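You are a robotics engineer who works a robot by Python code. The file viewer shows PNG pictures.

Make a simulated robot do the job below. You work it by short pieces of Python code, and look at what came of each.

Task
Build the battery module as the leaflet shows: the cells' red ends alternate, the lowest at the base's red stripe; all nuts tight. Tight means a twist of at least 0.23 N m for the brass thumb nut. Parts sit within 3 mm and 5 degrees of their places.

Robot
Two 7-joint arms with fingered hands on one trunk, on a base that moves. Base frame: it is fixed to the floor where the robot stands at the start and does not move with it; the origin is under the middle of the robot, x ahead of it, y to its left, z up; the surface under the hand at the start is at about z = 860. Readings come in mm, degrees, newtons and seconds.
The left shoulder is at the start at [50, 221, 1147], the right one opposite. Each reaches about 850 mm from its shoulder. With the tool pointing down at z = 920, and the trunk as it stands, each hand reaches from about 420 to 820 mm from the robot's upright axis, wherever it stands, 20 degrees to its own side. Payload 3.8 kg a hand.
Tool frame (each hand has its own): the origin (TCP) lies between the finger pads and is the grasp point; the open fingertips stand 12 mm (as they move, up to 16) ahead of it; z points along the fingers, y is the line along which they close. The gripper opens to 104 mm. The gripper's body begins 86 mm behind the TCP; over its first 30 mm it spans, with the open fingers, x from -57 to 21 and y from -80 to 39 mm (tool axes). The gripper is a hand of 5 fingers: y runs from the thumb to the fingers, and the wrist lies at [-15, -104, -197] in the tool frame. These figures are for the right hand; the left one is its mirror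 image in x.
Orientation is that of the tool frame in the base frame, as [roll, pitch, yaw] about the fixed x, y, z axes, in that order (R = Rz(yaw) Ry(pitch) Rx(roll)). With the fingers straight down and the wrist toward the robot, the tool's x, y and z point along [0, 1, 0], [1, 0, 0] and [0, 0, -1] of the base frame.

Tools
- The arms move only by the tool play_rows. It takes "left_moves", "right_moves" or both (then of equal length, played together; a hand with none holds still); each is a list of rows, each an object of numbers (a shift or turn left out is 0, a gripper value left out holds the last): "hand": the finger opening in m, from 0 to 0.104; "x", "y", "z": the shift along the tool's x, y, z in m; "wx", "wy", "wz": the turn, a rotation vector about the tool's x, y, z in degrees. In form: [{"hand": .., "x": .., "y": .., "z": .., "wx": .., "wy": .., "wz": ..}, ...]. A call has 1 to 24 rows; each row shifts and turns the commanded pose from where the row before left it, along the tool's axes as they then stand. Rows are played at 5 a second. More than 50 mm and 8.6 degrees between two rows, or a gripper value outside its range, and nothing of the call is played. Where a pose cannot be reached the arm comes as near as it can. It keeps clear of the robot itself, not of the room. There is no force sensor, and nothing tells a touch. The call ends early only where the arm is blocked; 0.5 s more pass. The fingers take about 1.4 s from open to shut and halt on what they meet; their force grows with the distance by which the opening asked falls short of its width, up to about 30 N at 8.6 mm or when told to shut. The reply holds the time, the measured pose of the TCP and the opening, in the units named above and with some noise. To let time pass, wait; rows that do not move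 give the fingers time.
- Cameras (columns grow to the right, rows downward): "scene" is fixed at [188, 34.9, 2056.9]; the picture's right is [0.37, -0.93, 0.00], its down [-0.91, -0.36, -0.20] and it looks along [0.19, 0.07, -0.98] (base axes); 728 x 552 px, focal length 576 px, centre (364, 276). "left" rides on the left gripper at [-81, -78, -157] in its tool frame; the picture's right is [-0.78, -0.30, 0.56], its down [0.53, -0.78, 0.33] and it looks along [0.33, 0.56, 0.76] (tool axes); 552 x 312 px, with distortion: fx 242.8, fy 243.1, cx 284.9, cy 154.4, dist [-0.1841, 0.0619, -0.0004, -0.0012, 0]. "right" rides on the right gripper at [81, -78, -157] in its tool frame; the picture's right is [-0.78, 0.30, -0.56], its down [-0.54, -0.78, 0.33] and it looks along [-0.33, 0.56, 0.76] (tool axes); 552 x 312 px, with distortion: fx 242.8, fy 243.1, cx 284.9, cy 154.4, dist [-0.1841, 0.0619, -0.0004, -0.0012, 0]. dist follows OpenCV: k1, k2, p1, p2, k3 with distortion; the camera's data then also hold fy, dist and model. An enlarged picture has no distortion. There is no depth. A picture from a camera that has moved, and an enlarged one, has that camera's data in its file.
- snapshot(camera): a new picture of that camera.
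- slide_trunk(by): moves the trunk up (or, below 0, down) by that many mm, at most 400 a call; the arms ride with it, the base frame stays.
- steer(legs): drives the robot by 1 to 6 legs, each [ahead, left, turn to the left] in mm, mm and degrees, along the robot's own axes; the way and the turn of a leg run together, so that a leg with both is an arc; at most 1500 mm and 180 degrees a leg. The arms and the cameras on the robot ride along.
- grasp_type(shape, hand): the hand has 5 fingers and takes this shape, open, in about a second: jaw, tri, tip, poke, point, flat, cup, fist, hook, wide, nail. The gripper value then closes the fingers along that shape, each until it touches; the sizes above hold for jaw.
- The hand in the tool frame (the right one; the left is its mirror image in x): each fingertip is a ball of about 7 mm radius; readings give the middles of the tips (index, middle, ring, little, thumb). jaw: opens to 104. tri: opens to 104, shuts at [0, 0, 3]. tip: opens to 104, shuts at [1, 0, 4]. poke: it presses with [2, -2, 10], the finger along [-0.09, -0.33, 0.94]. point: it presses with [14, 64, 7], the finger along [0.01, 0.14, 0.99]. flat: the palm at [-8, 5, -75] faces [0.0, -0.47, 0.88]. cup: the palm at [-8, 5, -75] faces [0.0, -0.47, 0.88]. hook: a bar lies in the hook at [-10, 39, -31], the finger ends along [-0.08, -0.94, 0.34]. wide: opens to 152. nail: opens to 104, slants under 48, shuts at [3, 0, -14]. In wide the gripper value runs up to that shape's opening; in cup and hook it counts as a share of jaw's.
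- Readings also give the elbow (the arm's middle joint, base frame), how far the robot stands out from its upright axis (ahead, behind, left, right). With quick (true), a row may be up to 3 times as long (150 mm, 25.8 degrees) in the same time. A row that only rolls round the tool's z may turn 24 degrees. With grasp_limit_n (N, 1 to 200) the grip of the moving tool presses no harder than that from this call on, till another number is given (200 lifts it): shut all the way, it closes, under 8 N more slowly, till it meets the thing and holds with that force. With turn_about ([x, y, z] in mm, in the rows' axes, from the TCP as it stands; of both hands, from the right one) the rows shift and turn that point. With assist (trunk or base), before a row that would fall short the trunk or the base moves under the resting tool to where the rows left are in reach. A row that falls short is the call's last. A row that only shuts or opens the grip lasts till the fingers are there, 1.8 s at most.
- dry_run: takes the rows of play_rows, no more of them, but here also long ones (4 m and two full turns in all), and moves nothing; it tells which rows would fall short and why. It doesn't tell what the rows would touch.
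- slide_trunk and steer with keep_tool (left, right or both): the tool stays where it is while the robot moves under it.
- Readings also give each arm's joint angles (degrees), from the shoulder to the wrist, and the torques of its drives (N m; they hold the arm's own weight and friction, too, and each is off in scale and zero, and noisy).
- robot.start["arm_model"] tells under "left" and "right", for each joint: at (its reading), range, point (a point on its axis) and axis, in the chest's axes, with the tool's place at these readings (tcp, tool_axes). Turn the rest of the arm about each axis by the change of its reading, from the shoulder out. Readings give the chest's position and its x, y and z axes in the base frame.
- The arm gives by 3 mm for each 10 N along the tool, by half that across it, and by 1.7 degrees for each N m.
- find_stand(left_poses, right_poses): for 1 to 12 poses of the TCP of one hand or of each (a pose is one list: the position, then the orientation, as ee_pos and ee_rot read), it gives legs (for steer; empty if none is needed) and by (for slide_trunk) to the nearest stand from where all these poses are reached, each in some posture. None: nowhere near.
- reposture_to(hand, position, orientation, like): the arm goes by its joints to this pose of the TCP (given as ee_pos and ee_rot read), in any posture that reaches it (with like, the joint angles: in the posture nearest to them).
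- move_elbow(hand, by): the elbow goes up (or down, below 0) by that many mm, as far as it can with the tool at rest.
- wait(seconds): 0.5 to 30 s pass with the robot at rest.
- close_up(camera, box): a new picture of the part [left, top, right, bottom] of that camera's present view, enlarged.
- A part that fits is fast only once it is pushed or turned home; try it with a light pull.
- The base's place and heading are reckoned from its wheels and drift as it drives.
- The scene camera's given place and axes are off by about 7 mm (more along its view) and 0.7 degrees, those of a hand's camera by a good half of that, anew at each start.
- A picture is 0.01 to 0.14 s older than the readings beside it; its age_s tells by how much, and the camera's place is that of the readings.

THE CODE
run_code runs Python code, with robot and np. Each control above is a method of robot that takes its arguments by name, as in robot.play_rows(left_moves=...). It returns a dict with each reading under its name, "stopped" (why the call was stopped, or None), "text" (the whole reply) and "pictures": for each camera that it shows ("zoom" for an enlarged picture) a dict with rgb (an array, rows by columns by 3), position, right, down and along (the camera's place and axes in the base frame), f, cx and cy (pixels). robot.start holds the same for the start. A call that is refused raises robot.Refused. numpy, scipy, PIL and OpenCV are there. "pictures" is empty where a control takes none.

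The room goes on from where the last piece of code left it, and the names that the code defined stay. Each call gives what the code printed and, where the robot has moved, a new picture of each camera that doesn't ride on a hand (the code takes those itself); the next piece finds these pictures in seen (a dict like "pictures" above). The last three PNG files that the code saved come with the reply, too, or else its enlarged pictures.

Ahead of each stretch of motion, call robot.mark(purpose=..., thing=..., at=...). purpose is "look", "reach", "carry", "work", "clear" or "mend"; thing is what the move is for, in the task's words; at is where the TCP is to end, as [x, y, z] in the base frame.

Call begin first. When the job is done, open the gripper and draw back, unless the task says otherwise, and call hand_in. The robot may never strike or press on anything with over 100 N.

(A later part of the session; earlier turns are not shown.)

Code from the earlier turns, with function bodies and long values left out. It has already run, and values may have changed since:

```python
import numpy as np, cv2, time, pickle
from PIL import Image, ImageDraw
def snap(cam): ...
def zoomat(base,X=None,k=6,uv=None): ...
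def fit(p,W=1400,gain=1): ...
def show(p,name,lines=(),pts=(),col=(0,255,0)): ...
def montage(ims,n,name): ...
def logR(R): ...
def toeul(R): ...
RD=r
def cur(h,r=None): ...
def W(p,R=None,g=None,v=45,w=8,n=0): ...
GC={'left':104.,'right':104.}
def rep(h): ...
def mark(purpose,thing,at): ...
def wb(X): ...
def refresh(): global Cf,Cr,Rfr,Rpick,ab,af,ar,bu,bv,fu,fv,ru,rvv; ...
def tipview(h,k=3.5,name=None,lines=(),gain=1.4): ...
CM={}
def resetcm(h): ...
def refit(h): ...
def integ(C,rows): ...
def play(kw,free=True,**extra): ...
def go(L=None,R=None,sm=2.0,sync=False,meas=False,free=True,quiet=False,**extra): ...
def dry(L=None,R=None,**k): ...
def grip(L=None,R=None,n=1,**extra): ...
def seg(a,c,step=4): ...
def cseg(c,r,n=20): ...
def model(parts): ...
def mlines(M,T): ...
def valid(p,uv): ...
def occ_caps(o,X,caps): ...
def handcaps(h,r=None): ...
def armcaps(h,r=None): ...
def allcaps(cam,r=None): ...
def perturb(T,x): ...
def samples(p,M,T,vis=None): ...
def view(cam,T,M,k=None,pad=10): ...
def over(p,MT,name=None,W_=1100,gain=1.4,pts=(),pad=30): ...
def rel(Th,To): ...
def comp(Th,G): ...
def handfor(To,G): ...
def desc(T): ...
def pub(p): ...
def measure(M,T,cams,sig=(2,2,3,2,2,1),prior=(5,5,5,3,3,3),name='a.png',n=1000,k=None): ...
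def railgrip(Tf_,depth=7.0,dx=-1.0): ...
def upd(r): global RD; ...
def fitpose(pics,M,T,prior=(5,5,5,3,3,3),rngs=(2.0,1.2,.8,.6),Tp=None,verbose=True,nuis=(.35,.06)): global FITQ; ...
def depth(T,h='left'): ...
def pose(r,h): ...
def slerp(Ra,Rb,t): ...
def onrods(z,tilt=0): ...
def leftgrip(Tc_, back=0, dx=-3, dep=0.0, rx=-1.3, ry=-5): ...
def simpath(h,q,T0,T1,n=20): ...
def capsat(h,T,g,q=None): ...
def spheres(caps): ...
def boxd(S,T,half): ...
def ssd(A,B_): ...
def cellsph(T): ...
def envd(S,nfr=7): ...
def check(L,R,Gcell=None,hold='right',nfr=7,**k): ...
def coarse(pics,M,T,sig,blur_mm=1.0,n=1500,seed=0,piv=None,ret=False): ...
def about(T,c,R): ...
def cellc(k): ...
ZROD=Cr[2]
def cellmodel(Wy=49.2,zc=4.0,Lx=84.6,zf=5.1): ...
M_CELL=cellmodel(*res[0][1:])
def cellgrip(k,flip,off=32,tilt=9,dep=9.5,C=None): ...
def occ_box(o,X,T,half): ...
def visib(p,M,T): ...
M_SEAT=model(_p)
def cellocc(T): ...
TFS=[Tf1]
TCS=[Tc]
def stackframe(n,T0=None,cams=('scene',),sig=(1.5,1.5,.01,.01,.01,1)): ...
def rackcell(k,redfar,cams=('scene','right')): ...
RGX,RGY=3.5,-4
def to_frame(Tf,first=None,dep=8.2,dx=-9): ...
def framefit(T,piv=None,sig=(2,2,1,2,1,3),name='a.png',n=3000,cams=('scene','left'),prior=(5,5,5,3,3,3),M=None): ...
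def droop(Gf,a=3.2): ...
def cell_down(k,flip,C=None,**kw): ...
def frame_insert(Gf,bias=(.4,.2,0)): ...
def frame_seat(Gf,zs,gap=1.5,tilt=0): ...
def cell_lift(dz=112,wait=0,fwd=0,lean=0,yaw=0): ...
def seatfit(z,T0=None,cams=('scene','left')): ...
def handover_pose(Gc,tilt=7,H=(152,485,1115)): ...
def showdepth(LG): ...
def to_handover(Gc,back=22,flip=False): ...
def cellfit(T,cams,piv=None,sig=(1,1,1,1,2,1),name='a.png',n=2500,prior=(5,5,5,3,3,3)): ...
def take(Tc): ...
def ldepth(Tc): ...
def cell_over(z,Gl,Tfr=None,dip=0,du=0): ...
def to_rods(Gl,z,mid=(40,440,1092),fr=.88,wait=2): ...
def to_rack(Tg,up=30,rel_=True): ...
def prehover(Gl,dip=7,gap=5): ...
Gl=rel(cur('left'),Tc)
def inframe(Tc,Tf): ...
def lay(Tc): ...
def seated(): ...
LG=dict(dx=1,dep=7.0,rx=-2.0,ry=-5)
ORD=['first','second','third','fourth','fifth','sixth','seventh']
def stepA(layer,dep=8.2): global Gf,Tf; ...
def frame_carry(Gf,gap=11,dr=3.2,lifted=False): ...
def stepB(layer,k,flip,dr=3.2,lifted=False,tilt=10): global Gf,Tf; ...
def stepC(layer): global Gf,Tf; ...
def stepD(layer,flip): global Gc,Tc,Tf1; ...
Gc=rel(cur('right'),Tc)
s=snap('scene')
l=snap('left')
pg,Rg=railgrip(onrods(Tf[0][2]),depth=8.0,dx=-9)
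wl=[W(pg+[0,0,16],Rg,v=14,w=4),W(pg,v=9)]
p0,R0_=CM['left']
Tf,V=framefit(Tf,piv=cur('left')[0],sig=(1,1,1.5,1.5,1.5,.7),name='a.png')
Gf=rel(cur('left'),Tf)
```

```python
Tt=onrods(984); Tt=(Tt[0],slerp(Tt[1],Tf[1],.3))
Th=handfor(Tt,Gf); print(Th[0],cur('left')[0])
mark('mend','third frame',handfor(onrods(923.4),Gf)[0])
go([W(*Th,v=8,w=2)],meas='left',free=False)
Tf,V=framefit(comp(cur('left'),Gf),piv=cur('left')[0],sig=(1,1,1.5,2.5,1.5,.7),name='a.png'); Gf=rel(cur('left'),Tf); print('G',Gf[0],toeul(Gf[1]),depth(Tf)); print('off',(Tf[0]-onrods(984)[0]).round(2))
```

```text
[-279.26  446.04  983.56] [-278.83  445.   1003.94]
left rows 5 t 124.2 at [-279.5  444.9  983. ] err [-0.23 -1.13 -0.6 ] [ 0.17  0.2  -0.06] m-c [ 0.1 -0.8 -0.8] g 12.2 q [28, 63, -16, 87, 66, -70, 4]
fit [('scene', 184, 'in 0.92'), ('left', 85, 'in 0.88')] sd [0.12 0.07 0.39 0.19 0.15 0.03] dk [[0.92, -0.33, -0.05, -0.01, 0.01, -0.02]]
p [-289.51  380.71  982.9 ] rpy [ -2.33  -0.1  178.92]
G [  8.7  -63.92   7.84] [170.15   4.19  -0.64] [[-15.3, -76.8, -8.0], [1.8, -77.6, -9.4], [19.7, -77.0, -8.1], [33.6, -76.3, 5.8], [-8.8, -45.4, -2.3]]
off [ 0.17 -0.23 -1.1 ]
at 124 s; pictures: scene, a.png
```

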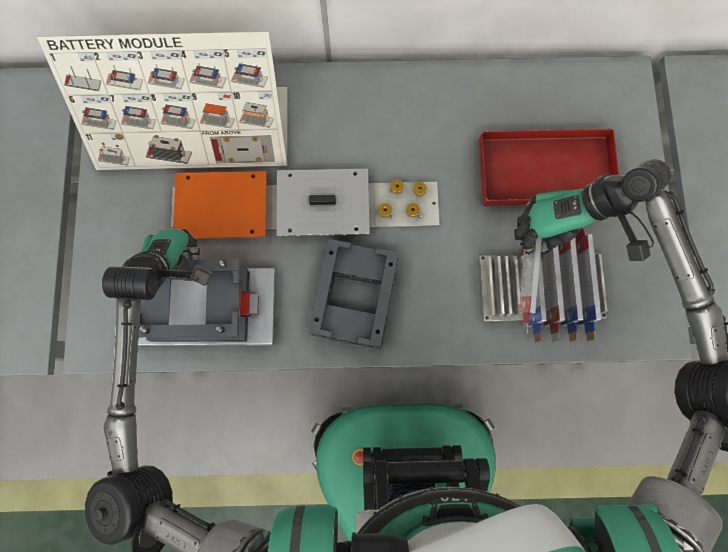

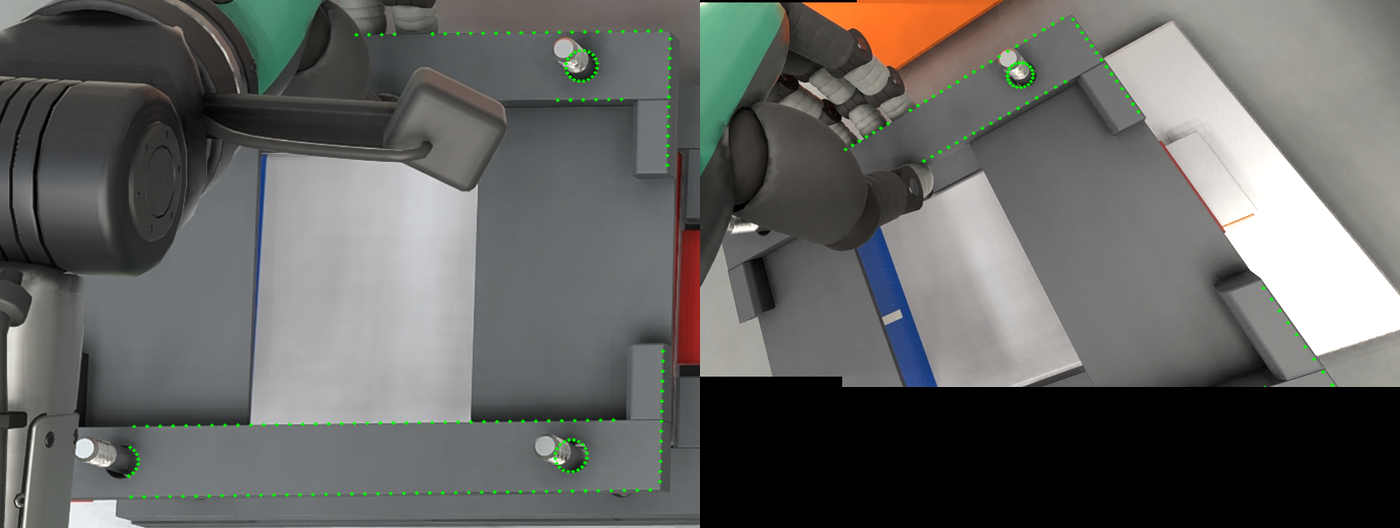

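```python
wl=frame_seat(Gf,TFS[-1][0][2]+14)
go(wl,meas='left')
Tf1,Vs=seatfit(TFS[-1][0][2]+14); q=min(FITQ)
Tc,V=cellfit(comp(cur('right'),Gc),('scene','right'),piv=cur('right')[0],sig=(1.5,1.5,1.5,4,2,4),n=4000,name=None); print('R',depth(Tc,'right'))
montage([over(v,[(M_SEAT,Tf1)],W_=480) for v in Vs]+[over(v,[(M_CELL,Tc)],W_=480) for v in V],4,'a.png')
assert q>.8 and abs(Tf1[0][2]-TFS[-1][0][2]-14)<1; TFS.append(Tf1); Gc=rel(cur('right'),Tc); print(len(TFS))
```

```text
left rows 16 t 129.3 at [-278.5  447.1 1036.1] err [-1.35  2.08  0.05] [ 0.03 -0.03  0.12] m-c [-1.1  1.  -0.6] g 37.3 q [38, 63, -18, 86, 68, -80, 5]
fit [('scene', 234, 'in 0.93'), ('left', 204, 'in 1.00')] sd [0.06 0.04 0.2  0.02 0.02 0.02] dk [[0.55, -0.58, 0.02, 0.02, 0.02, 0.04]]
seat p [-289.48  380.78  921.78] rpy [ -0.     0.01 178.89]
fit [('scene', 117, 'in 0.74'), ('right', 117, 'in 0.92')] sd [0.18 0.08 0.44 0.08 0.08 0.1 ] dk [[0.82, -0.66, 0.07, 0.0, -0.05, 0.04]]
fit [('scene', 117, 'in 0.75'), ('right', 117, 'in 0.92')] sd [0.18 0.08 0.44 0.08 0.08 0.1 ] dk [[0.82, -0.66, 0.07, 0.0, -0.05, 0.04]]
fit [('scene', 117, 'in 0.74'), ('right', 117, 'in 0.92')] sd [0.18 0.08 0.44 0.08 0.08 0.1 ] dk [[0.82, -0.66, 0.07, 0.0, -0.05, 0.04]]
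p [ 352.62  409.98 1031.94] rpy [ 92.95  10.15 -97.9 ]
R [[-23.7, 43.7, 8.5], [-40.4, 39.8, 10.1], [-57.3, 37.4, 11.9], [-74.9, 44.1, 10.7], [-31.9, 41.3, -11.0]]
3
at 129 s; pictures: scene, a.png
```

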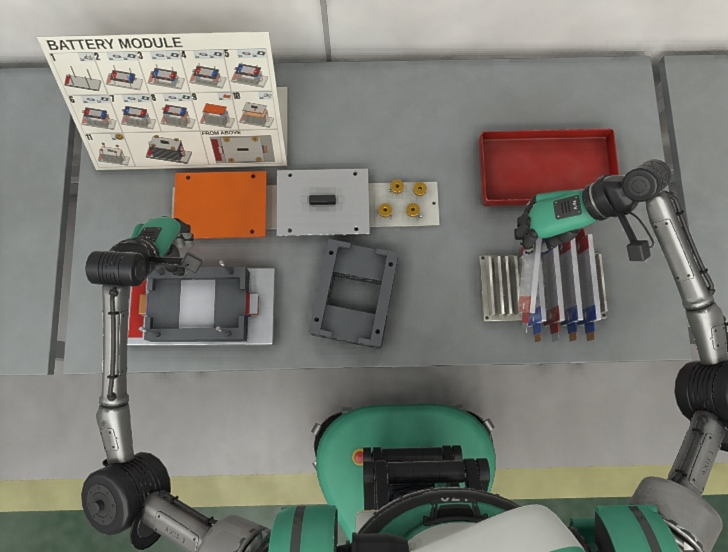

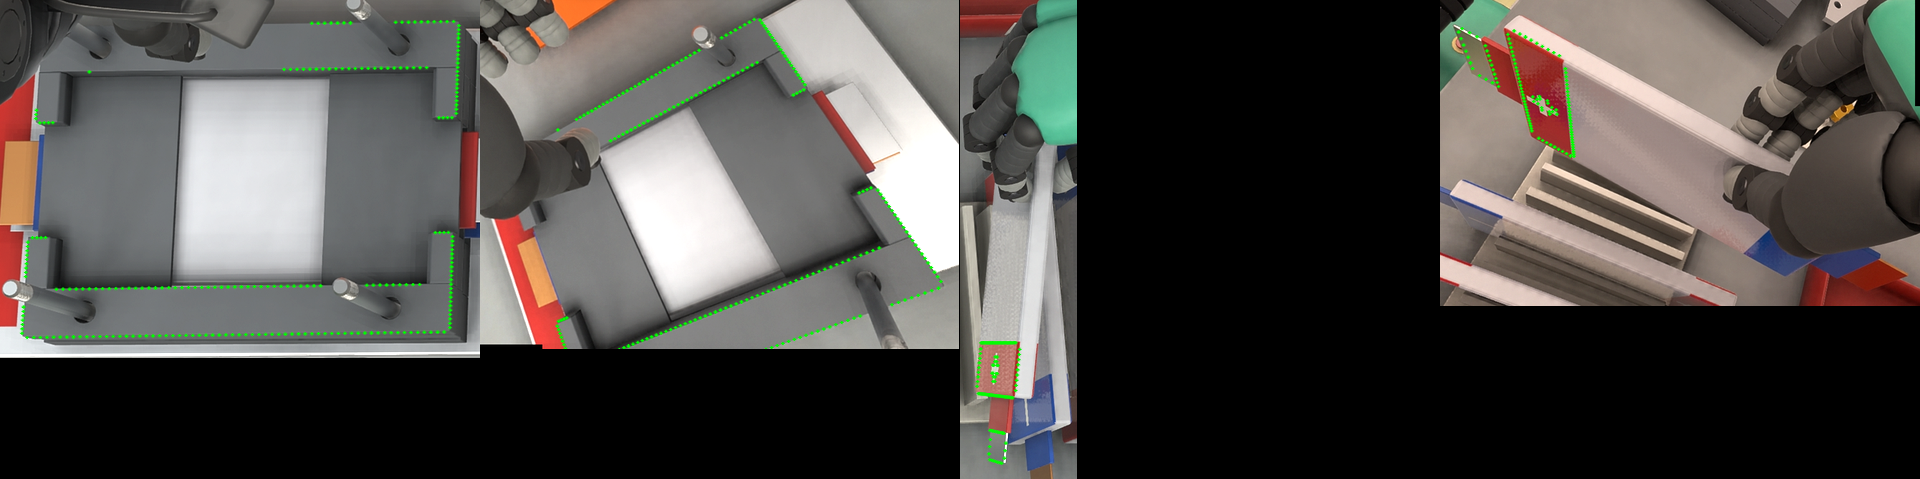

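```python
print(LG)
wl,wr=to_handover(Gc,26); check(wl,wr,Gc,'right',nfr=4,sync=True)
mark('carry','third cell',wr[-1]['p']); go(wl,wr,sync=True)
Tc,V=cellfit(comp(cur('right'),Gc),('scene','right','left'),piv=cur('right')[0],sig=(1.5,1.5,1.5,2,3,3)); print('R',depth(Tc,'right')); print('L',depth(Tc),ldepth(Tc))
```

```text
{'dx': 1, 'dep': 7.0, 'rx': -2.0, 'ry': -5}
left rows 21 [  28.   22.  -62.   97. -100.  -66.  118.] marg 13.0 minj6 59.0 step 14.0 e 0.0
right rows 21 [ 86.  32. -69.  97.  60. -75.  59.] marg 22.0 minj6 66.0 step 11.0 e 0.0
{'hands': (10, 20), 'l_rods': (31, 1), 'l_stack': (56, 20), 'cell_other': (11, 20), 'c_rack': (3, 0)}
left rows 21 t 134.0 at [ 154.4  460.9 1113.5] err [ 1.4  -0.06 -1.6 ] [ 0.06  0.24 -0.07] m-c [ 1.1 -0.  -1.1] g 118.6 q [30, 22, -63, 97, -99, -67, 117]
right rows 21 t 134.0 at [ 178.1  483.7 1162.6] err [-0.06 -0.81 -1.05] [-0.04 -0.12  0.25] m-c [ 0.  -0.5 -0.8] g 4.0 q [86, 32, -70, 97, 60, -75, 59]
fit [('scene', 112, 'in 1.00'), ('right', 68, 'in 0.96'), ('left', 122, 'in 0.94')] sd [0.04 0.17 0.31 0.08 0.06 0.09] dk [[-0.1, -0.38, -0.26, 0.01, -0.02, 0.0], [0.07, 0.81, 0.56, -0.02, 0.07, 0.02]]
p [ 153.59  483.55 1113.37] rpy [  90.03    8.32 -178.82]
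R [[-23.3, 43.9, 8.7], [-39.9, 39.6, 10.0], [-55.8, 35.8, 11.3], [-74.5, 43.2, 10.1], [-31.2, 41.4, -10.9]]
L [[-8.1, 63.5, -26.6], [9.6, 64.9, -23.6], [25.2, 67.0, -25.6], [41.9, 59.6, -39.6], [1.8, -64.8, -22.5]] [-21.6 -18.6 -20.6 -34.6 -17.5]
at 134 s; pictures: scene, a.png
```

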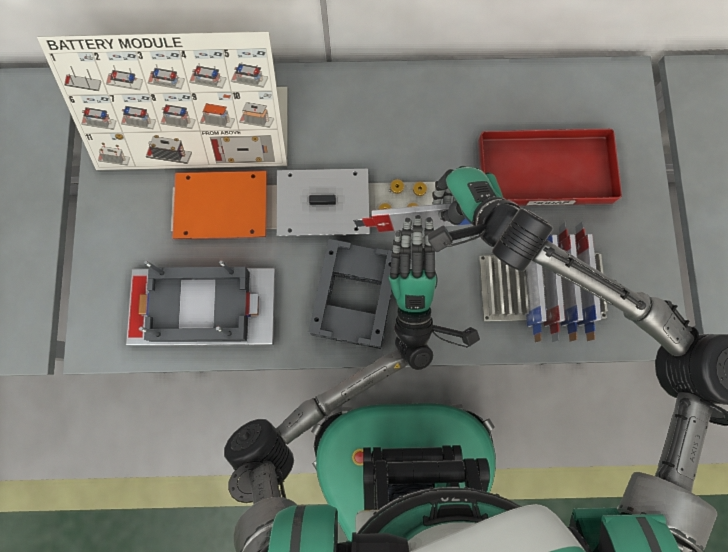

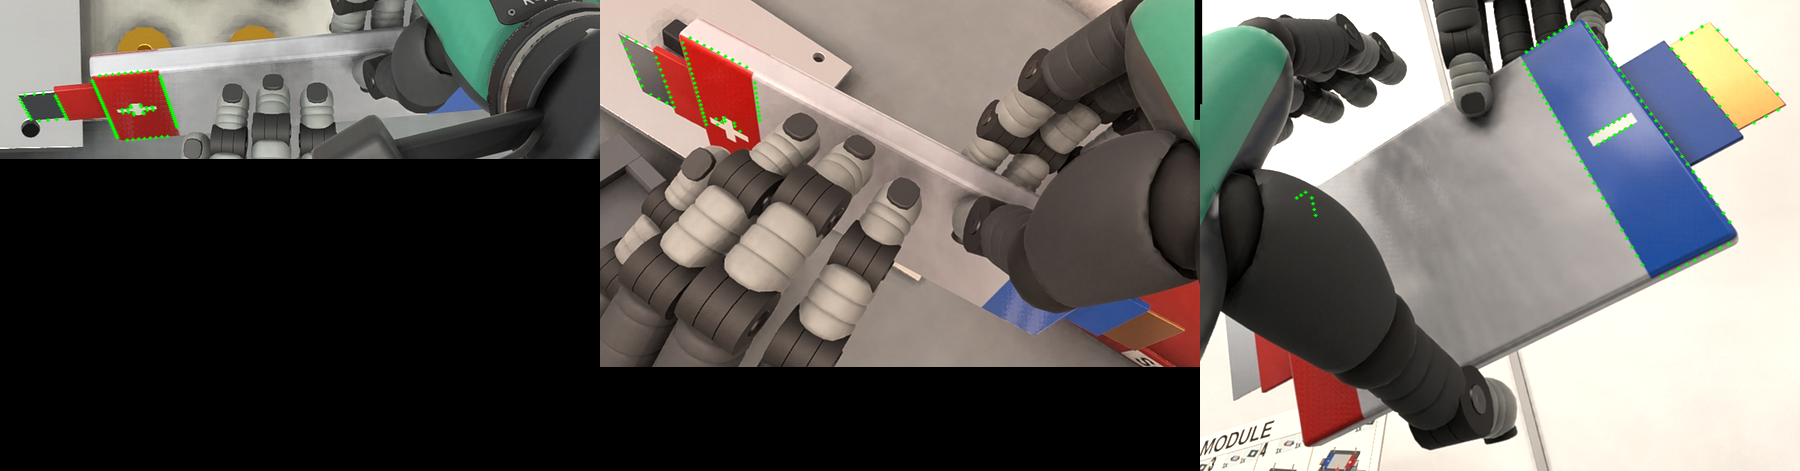

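```python
def stepF():
    global Tc,Gl
    wl=take(Tc); mark('reach',ORD[len(TFS)-1]+' cell',wl[1]['p']); go(wl,meas='left',free=False)
    Tc,V=cellfit(Tc,('scene','right','left'),piv=cur('right')[0],sig=(1,1,1,2,2,2)); print('R',depth(Tc,'right')); print('L',depth(Tc),ldepth(Tc)); Gl=rel(cur('left'),Tc); print(Gl[0],toeul(Gl[1]))
stepF()
```

```text
left rows 9 t 136.4 at [ 153.9  483.7 1115. ] err [-0.68 -1.84  1.53] [-0.09  0.03 -0.02] m-c [ 0.5 -1.9  0.4] g 94.9 q [32, 19, -62, 92, -98, -67, 120]
fit [('scene', 93, 'in 0.92'), ('right', 49, 'in 0.96'), ('left', 115, 'in 0.97')] sd [0.05 0.17 0.31 0.08 0.06 0.1 ] dk [[0.3, 0.53, 0.16, 0.0, 0.0, -0.0], [-0.15, 0.31, 0.25, -0.02, 0.07, 0.01]]
p [ 153.1   485.04 1115.75] rpy [  87.08    7.96 -178.08]
R [[-21.8, 42.8, 10.4], [-40.4, 37.9, 11.6], [-56.3, 34.1, 12.4], [-74.9, 41.7, 11.4], [-31.4, 40.7, -9.1]]
L [[-7.0, 54.9, 1.9], [10.2, 55.9, 4.8], [25.9, 55.5, 2.0], [44.0, 49.5, -10.9], [-1.8, -55.5, 0.2]] [ 6.9  9.8  7.  -5.9  5.2]
[0.73 0.76 1.3 ] [-1.12  5.74  0.35]
at 136 s; pictures: scene, a.png
```

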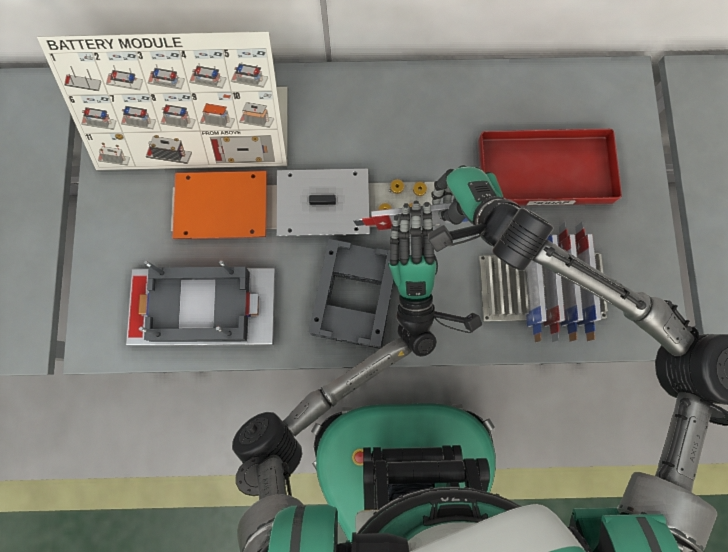

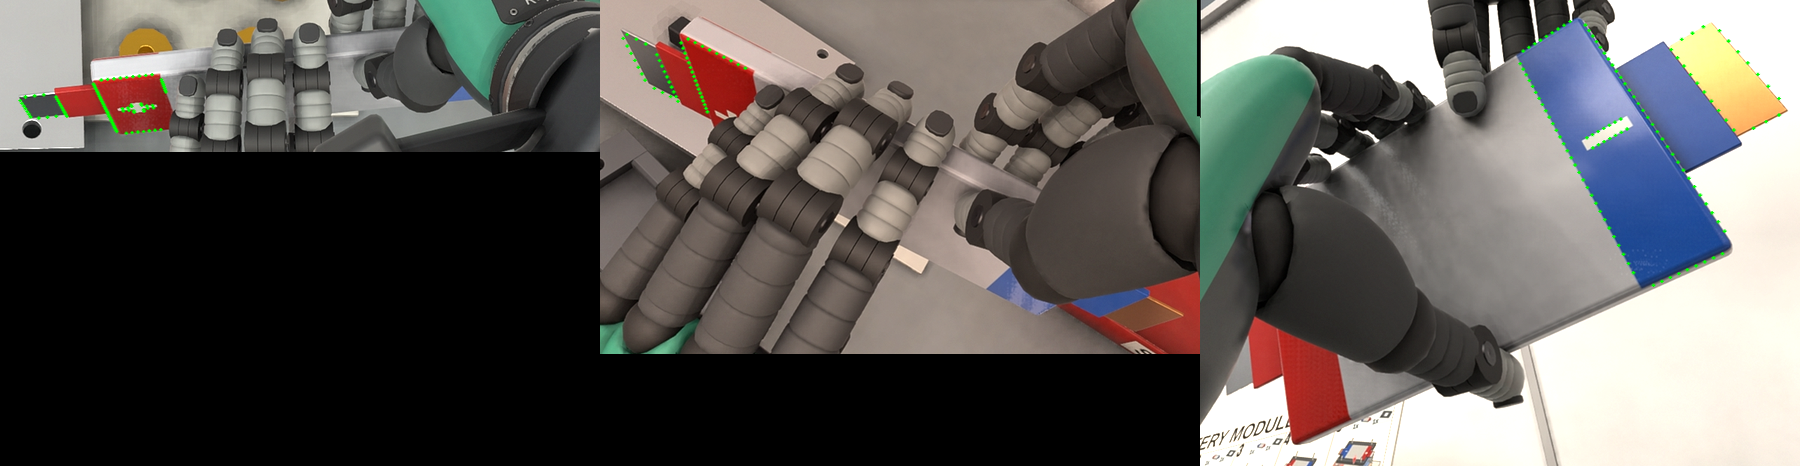

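```python
Tl=leftgrip(Tc,0,**LG); print(Tl[0]-cur('left')[0],np.degrees(logR(Tl[1]@cur('left')[1].T)))
Tl=(Tl[0]+Tl[1][:,2]*.8,Tl[1])
mark('mend','third cell',Tl[0])
go([W(None,g=93,n=.01),W(None,g=105,n=1.5),W(*Tl,n=1.5),W(None,n=1),W(None,g=92,n=.5),W(None,g=0,n=.01),W(None,n=2)],meas='left',free=False,sm=1.0)
Tc,V=cellfit(Tc,('scene','right','left'),piv=cur('right')[0],sig=(1,1,1,2,2,2)); print('R',depth(Tc,'right')); print('L',depth(Tc),ldepth(Tc)); Gl=rel(cur('left'),Tc); print(Gl[0],toeul(Gl[1]))
```

```text
[0.16 3.35 0.94] [3.   0.41 1.19]
left rows 8 t 138.6 at [ 154.5  490.1 1113.5] err [ 0.49  2.28 -2.54] [ 0.07  0.06 -0.04] m-c [ 1.   0.4 -2.1] g 98.0 q [33, 18, -63, 88, -102, -70, 122]
fit [('scene', 99, 'in 0.91'), ('right', 54, 'in 0.93'), ('left', 115, 'in 0.97')] sd [0.05 0.17 0.31 0.09 0.07 0.09] dk [[-0.66, 0.6, 0.55, -0.01, 0.02, -0.02], [0.03, 0.79, 0.02, -0.03, 0.06, 0.02]]
p [ 153.17  486.87 1114.55] rpy [  86.      8.01 -178.98]
R [[-23.4, 43.1, 10.2], [-38.0, 37.8, 10.7], [-54.8, 35.5, 12.4], [-73.0, 42.1, 11.1], [-30.3, 42.5, -9.5]]
L [[-7.5, 56.1, 4.2], [8.9, 52.8, 7.1], [26.5, 55.2, 3.8], [41.9, 49.2, -11.7], [-2.6, -57.2, 7.3]] [ 9.2 12.1  8.8 -6.7 12.3]
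[ 1.05  1.5  -3.21] [ 1.1   4.17 -0.18]
at 139 s; pictures: scene, a.png
```

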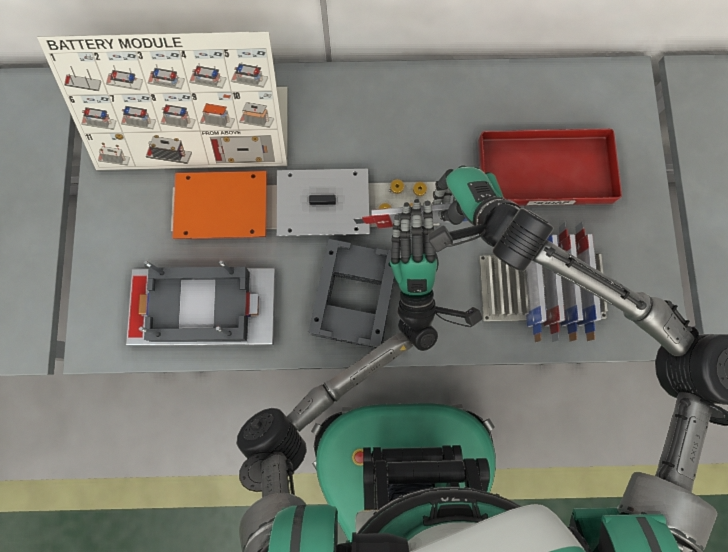

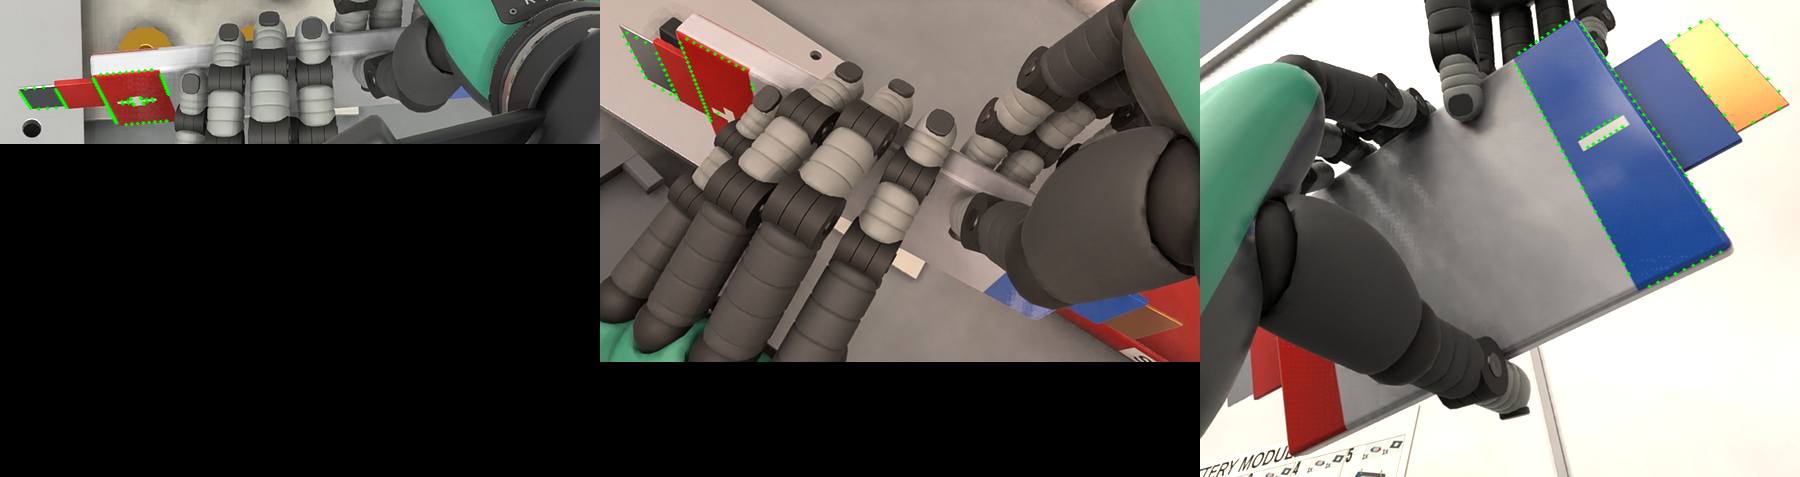

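```python
def stepG(nk,flip):
    global Tc,Gl
    wl=to_rods(Gl,1040)
    wr=to_rack(cellgrip(nk,flip,tilt=10)) if nk is not None else RPARK()
    GC['right']=24
    check(wl,wr,Gl,'left',nfr=7-len(TFS))
    mark('carry',ORD[len(TFS)-1]+' cell',wl[-1]['p']); go(wl,wr)
    G2=(Gl[0]+[0,0,4],Gl[1])
    Tc,V=cellfit(comp(cur('left'),G2),('scene','left'),piv=cur('left')[0],sig=(1.5,1.5,2,2,3,2),n=3500); print('L',depth(Tc),ldepth(Tc)); Gl=rel(cur('left'),Tc); print(Gl[0],toeul(Gl[1]),inframe(Tc,Tf1))
stepG(2,False)
```

```text
left rows 23 [ -7.  60.  25. 107.  66. -72.   4.] marg 16.0 minj6 56.0 step 15.0 e 0.0
right rows 23 [ 67.  44. -61.  67. 107. -88. -68.] marg 26.0 minj6 71.0 step 11.0 e 0.0
{'hands': (6, 0), 'l_rods': (52, 19), 'l_stack': (48, 2), 'r_rack': (8, 22), 'cell_other': (2, 2), 'c_rods': (28, 22)}
left rows 23 t 145.0 at [-288.6  380.  1037.9] err [-0.37  0.7   1.09] [0.2  0.18 0.24] m-c [-0.3  0.7  0.9] g 97.2 q [-7, 60, 25, 108, 66, -73, 4]
right rows 23 t 145.0 at [389.8 434.7 992.1] err [-0.07  0.34  1.11] [-0.01 -0.09 -0.08] m-c [-0.1  0.3  1. ] g 18.7 q [67, 44, -61, 67, 107, -89, -68]
fit [('scene', 128, 'in 0.99'), ('left', 115, 'in 0.83')] sd [0.09 0.09 0.3  0.16 0.08 0.04] dk [[0.99, 1.06, -0.17, 0.01, -0.0, 0.03]]
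p [-292.03  381.1  1034.93] rpy [-179.32   -6.39  178.89]
L [[-9.4, 56.1, -3.2], [7.4, 54.6, 0.5], [24.8, 54.7, 0.0], [41.5, 48.9, -13.5], [-4.2, -57.0, 1.8]] [ 1.8  5.5  5.  -8.5  6.8]
[3.65 0.95 2.77] [ 2.01 10.36  0.2 ] [[-81.3, -50.2, 98.1], [-81.4, 49.8, 99.3], [87.6, -50.2, 117.1], [87.5, 49.8, 118.2]]
at 145 s; pictures: scene, a.png
```

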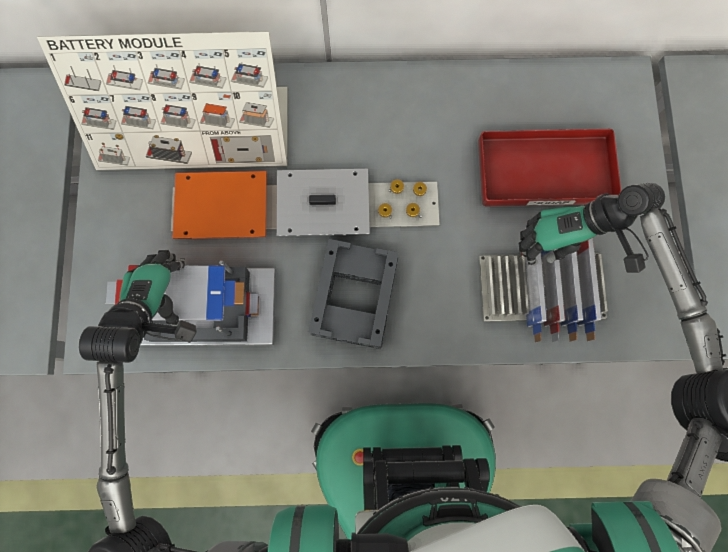

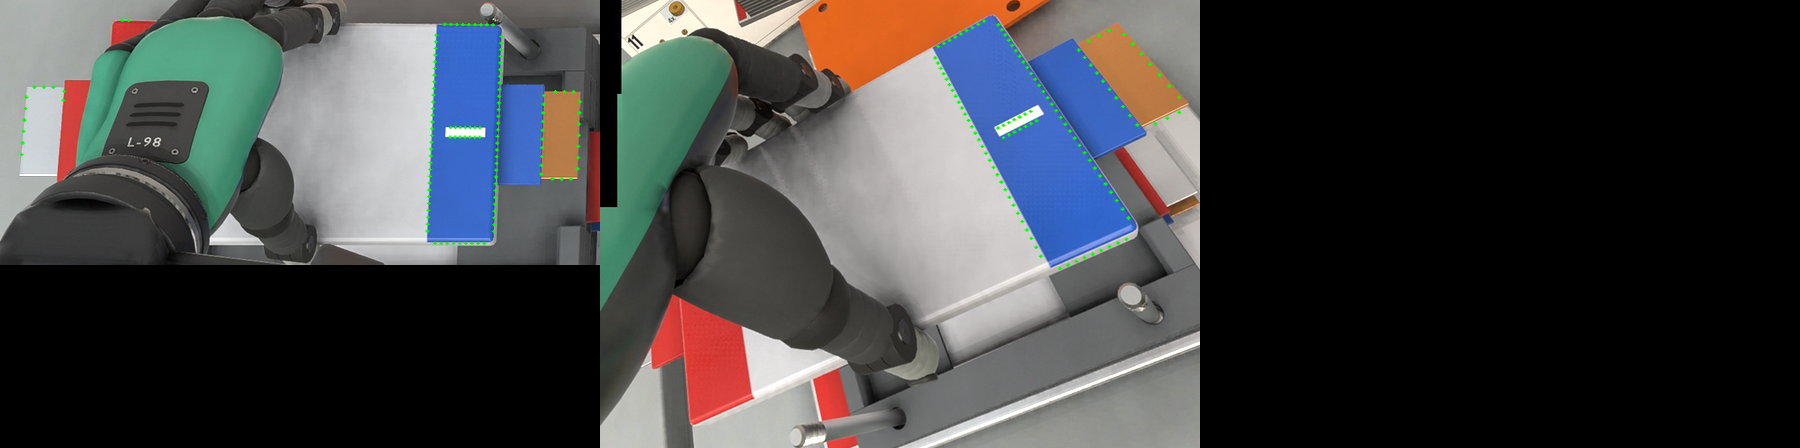

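```python
def stepH():
    global Tc,Gl
    wl=prehover(Gl); mark('carry',ORD[len(TFS)-1]+' cell',wl[-1]['p']-[0,0,8]); go(wl)
    Tc,V=cellfit(comp(cur('left'),Gl),('scene','left'),piv=cur('left')[0],sig=(1.5,1.5,2,2,3,2),n=3500); print('L',depth(Tc),ldepth(Tc)); Gl=rel(cur('left'),Tc); print(Gl[0],toeul(Gl[1]),inframe(Tc,Tf1))
stepH()
```

```text
left rows 7 t 146.9 at [-284.4  379.1  943.6] err [ 1.15 -0.51 -1.53] [-0.01  0.17  0.09] m-c [ 1.  -0.4 -1.3] g 97.3 q [-11, 53, 19, 105, 58, -62, 1]
fit [('scene', 140, 'in 0.97'), ('left', 115, 'in 0.94')] sd [0.08 0.08 0.29 0.17 0.09 0.04] dk [[0.77, 0.48, -0.09, 0.0, 0.01, 0.01]]
p [-287.46  380.14  941.4 ] rpy [179.56  -7.56 178.95]
L [[-9.1, 56.2, -2.0], [7.7, 54.7, 1.8], [25.1, 54.8, 1.4], [41.9, 49.1, -12.0], [-2.9, -55.2, 1.0]] [ 3.   6.8  6.4 -7.   6. ]
[3.23 0.86 2.02] [ 1.56 10.75  0.24] [[-85.6, -49.5, 3.8], [-85.6, 50.5, 3.1], [82.9, -49.3, 26.2], [82.9, 50.7, 25.5]]
at 147 s; pictures: scene, a.png
```

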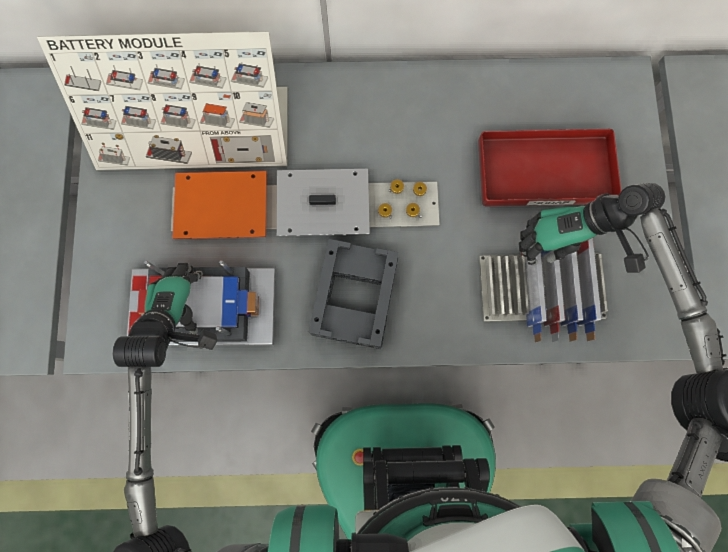

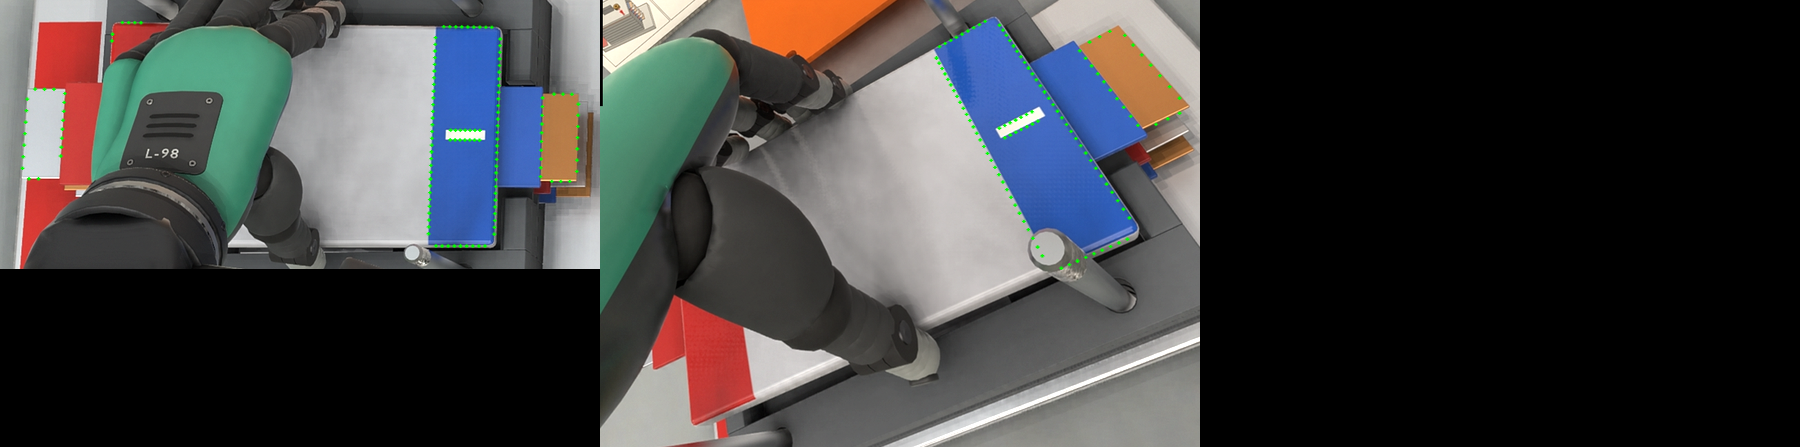

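```python
def stepI():
    global Tc
    go(lay(Tc),free=False); Tc=seated(); C=np.array(inframe(Tc,Tf1))
    assert C[:,2].max()<-10.5 and min(FITQ)>.75; TCS.append(Tc); print('cells',len(TCS))
stepI()
```

```text
low tip 9.8 dz 8.8 d [-1.19  0.6  -0.  ] yaw -0.07
left rows 10 t 150.2 at [-287.   380.6  936.4] err [-0.42  0.47  0.26] [0.09 0.16 0.11] m-c [-0.4  0.5  0.3] g 105.4 q [-11, 52, 18, 104, 58, -61, 0]
fit [('scene', 122, 'in 1.00'), ('left', 122, 'in 0.71')] sd [0.09 0.09 0.33 0.16 0.08 0.04] dk [[0.92, 0.33, -0.04, 0.0, 0.01, 0.01]]
fit [('scene', 122, 'in 1.00'), ('left', 122, 'in 0.71')] sd [0.09 0.09 0.33 0.16 0.08 0.04] dk [[0.92, 0.33, -0.04, 0.0, 0.01, 0.01]]
fit [('scene', 122, 'in 1.00'), ('left', 122, 'in 0.71')] sd [0.09 0.09 0.34 0.16 0.08 0.04] dk [[0.92, 0.33, -0.04, 0.0, 0.01, 0.01]]
p [-288.32  381.03  917.  ] rpy [-179.98   -0.    178.41]
[[-86.6, -49.6, -9.8], [-85.7, 50.4, -9.8], [83.4, -51.0, -9.8], [84.3, 49.0, -9.7]]
Traceback (most recent call last):
  File "code106", line 5, in <module>
    stepI()
    ~~~~~^^
  File "code106", line 4, in stepI
    assert C[:,2].max()<-10.5 and min(FITQ)>.75; TCS.append(Tc); print('cells',len(TCS))
           ^^^^^^^^^^^^^^^^^^^^^^^^^^^^^^^^^^^^
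AssertionError
at 150 s; pictures: scene, a.png
```

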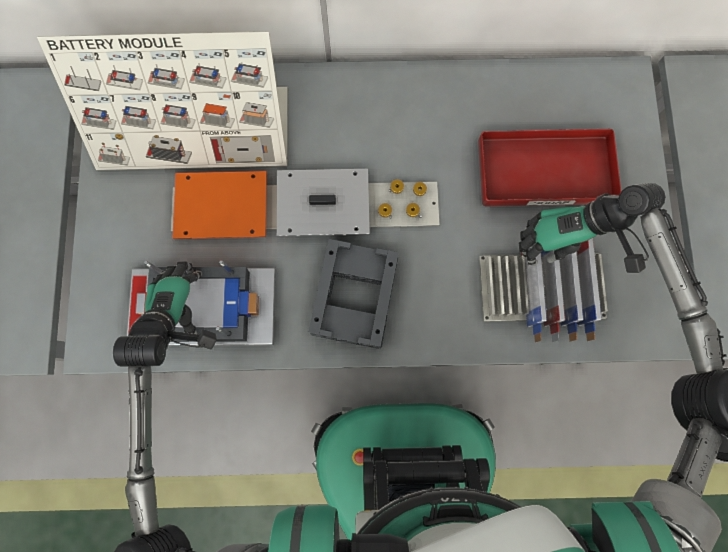

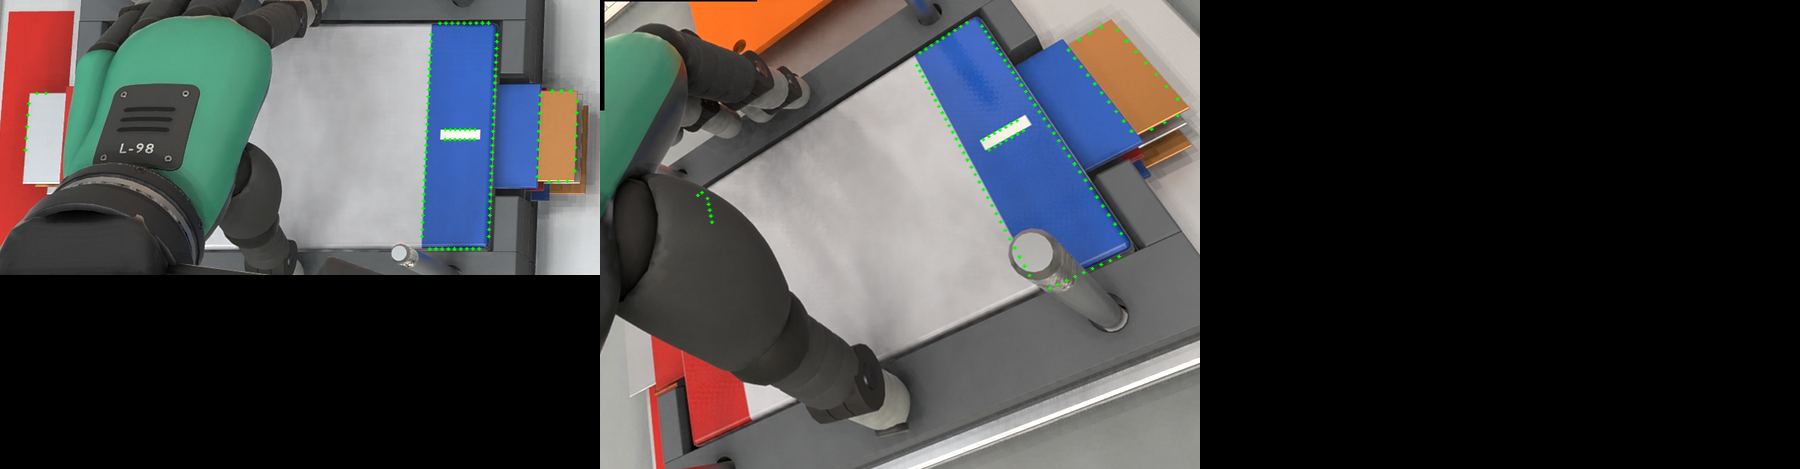

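```python
def both(Tfr,Tc,name='a.png'):
    Ms=dict(X=np.vstack([M_SEAT['X'],M_SEAT['X']*[1.15,1,1]]))
    V=[view(c,Tfr,Ms) for c in('scene','left')]
    T=fitpose(V,M_SEAT,Tfr,prior=(3,3,3,.02,.02,2),rngs=(1,.8,.6,.5)); print('frame',desc(T))
    C=fitpose(V,M_CELL,Tc,prior=(3,3,3,1,1,2),rngs=(1.5,1,.8,.6,.5)); print('cell',desc(C)); print(inframe(C,T))
    montage([over(v,[(M_SEAT,T),(M_CELL,C)],W_=950) for v in V],2,name); return T,C
T_,C_=both(Tf1,Tc)
print([ (desc(c)) for c in TCS],[desc(c) for c in TFS])
```

```text
fit [('scene', 140, 'in 0.98'), ('left', 175, 'in 1.00')] sd [0.07 0.07 0.29 0.02 0.02 0.03] dk [[1.15, 0.4, 0.26, 0.04, -0.01, -0.01]]
frame p [-289.35  381.16  922.15] rpy [ -0.     0.02 178.25]
fit [('scene', 122, 'in 1.00'), ('left', 122, 'in 0.80')] sd [0.09 0.08 0.33 0.15 0.08 0.03] dk [[0.89, 0.41, -0.07, 0.01, 0.0, 0.01]]
cell p [-288.34  381.04  916.91] rpy [-179.94   -0.    178.4 ]
[[-85.9, -50.1, -10.3], [-86.1, 49.9, -10.2], [84.1, -49.7, -10.3], [83.9, 50.3, -10.2]]
['p [-288.85  379.89  887.44] rpy [-179.86   -0.03  178.15]', 'p [-288.97  381.92  900.97] rpy [-0.18  0.16 -1.49]'] ['p [-288.93  380.95  894.31] rpy [ -0.     0.01 178.16]', 'p [-289.21  381.88  907.94] rpy [ -0.     0.01 178.42]', 'p [-289.48  380.78  921.78] rpy [ -0.     0.01 178.89]']
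at 150 s; pictures: a.png
```

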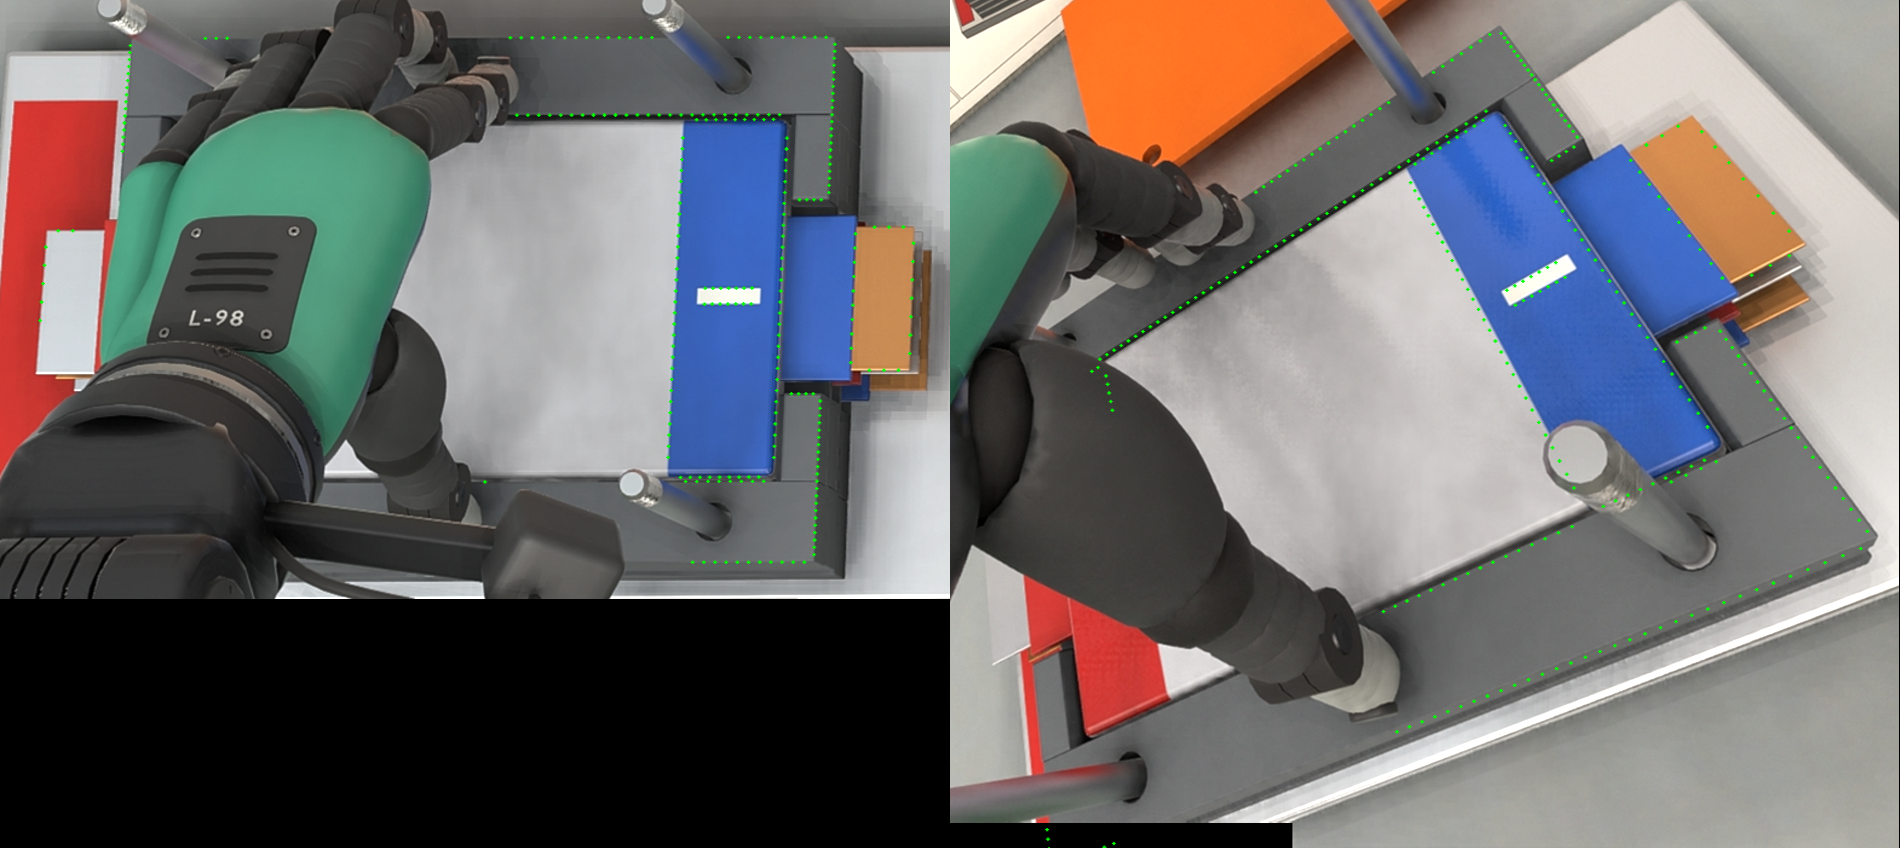

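```python
print(np.unique(M_CELL['X'][:,2].round(2),return_counts=True))
def sub(M,m): return {k:(v[m] if isinstance(v,np.ndarray) and len(v)==len(m) else v) for k,v in M.items()}
Ms=dict(X=np.vstack([M_SEAT['X'],M_SEAT['X']*[1.25,1,1]]))
V=[view(c,T_,Ms) for c in('scene','left')]
T=fitpose(V,M_SEAT,T_,prior=(3,3,3,.02,.02,2),rngs=(1,.8,.6,.5)); print('frame',desc(T))
z=np.abs(M_CELL['X'][:,2])
for nm,m in(('face',z>4),('tab',z<4)):
    C=fitpose(V,sub(M_CELL,m),C_,prior=(3,3,3,.05,.05,2),rngs=(1.5,1,.8,.6,.5)); print(nm,desc(C))
base=snap('left'); z1=zoomat(base,wb(C_[0]+C_[1]@[-85,0,0]),k=3); z2=zoomat(base,wb(C_[0]+C_[1]@[85,0,0]),k=3)
montage([show(fit(z,950,1.3),None) for z in(z1,z2)],2,'a.png')
```

```text
(array([-5.2, -5.1, -4. , -1. , -0.2,  0. ,  0.2,  1. ,  4. ,  5.1,  5.2]), array([30, 60, 96, 20, 14, 24, 14, 20, 96, 60, 30]))
fit [('scene', 140, 'in 0.96'), ('left', 175, 'in 0.99')] sd [0.07 0.07 0.29 0.02 0.02 0.03] dk [[1.18, 0.28, 0.41, 0.04, 0.01, -0.0]]
frame p [-289.39  381.28  921.96] rpy [ -0.01   0.03 178.24]
fit [('scene', 44, 'in 1.00'), ('left', 49, 'in 0.88')] sd [0.25 0.21 1.02 0.05 0.05 0.07] dk [[0.63, -0.11, -0.14, -0.0, 0.01, -0.01]]
face p [-287.89  380.65  918.75] rpy [-179.94   -0.    178.42]
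fit [('scene', 30, 'in 1.00'), ('left', 23, 'in 1.00')] sd [0.11 0.11 0.41 0.05 0.04 0.04] dk [[0.19, -0.01, 0.06, -0.0, -0.0, 0.0]]
tab p [-287.94  380.87  918.03] rpy [-179.94    0.01  178.4 ]
at 150 s; pictures: a.png
```

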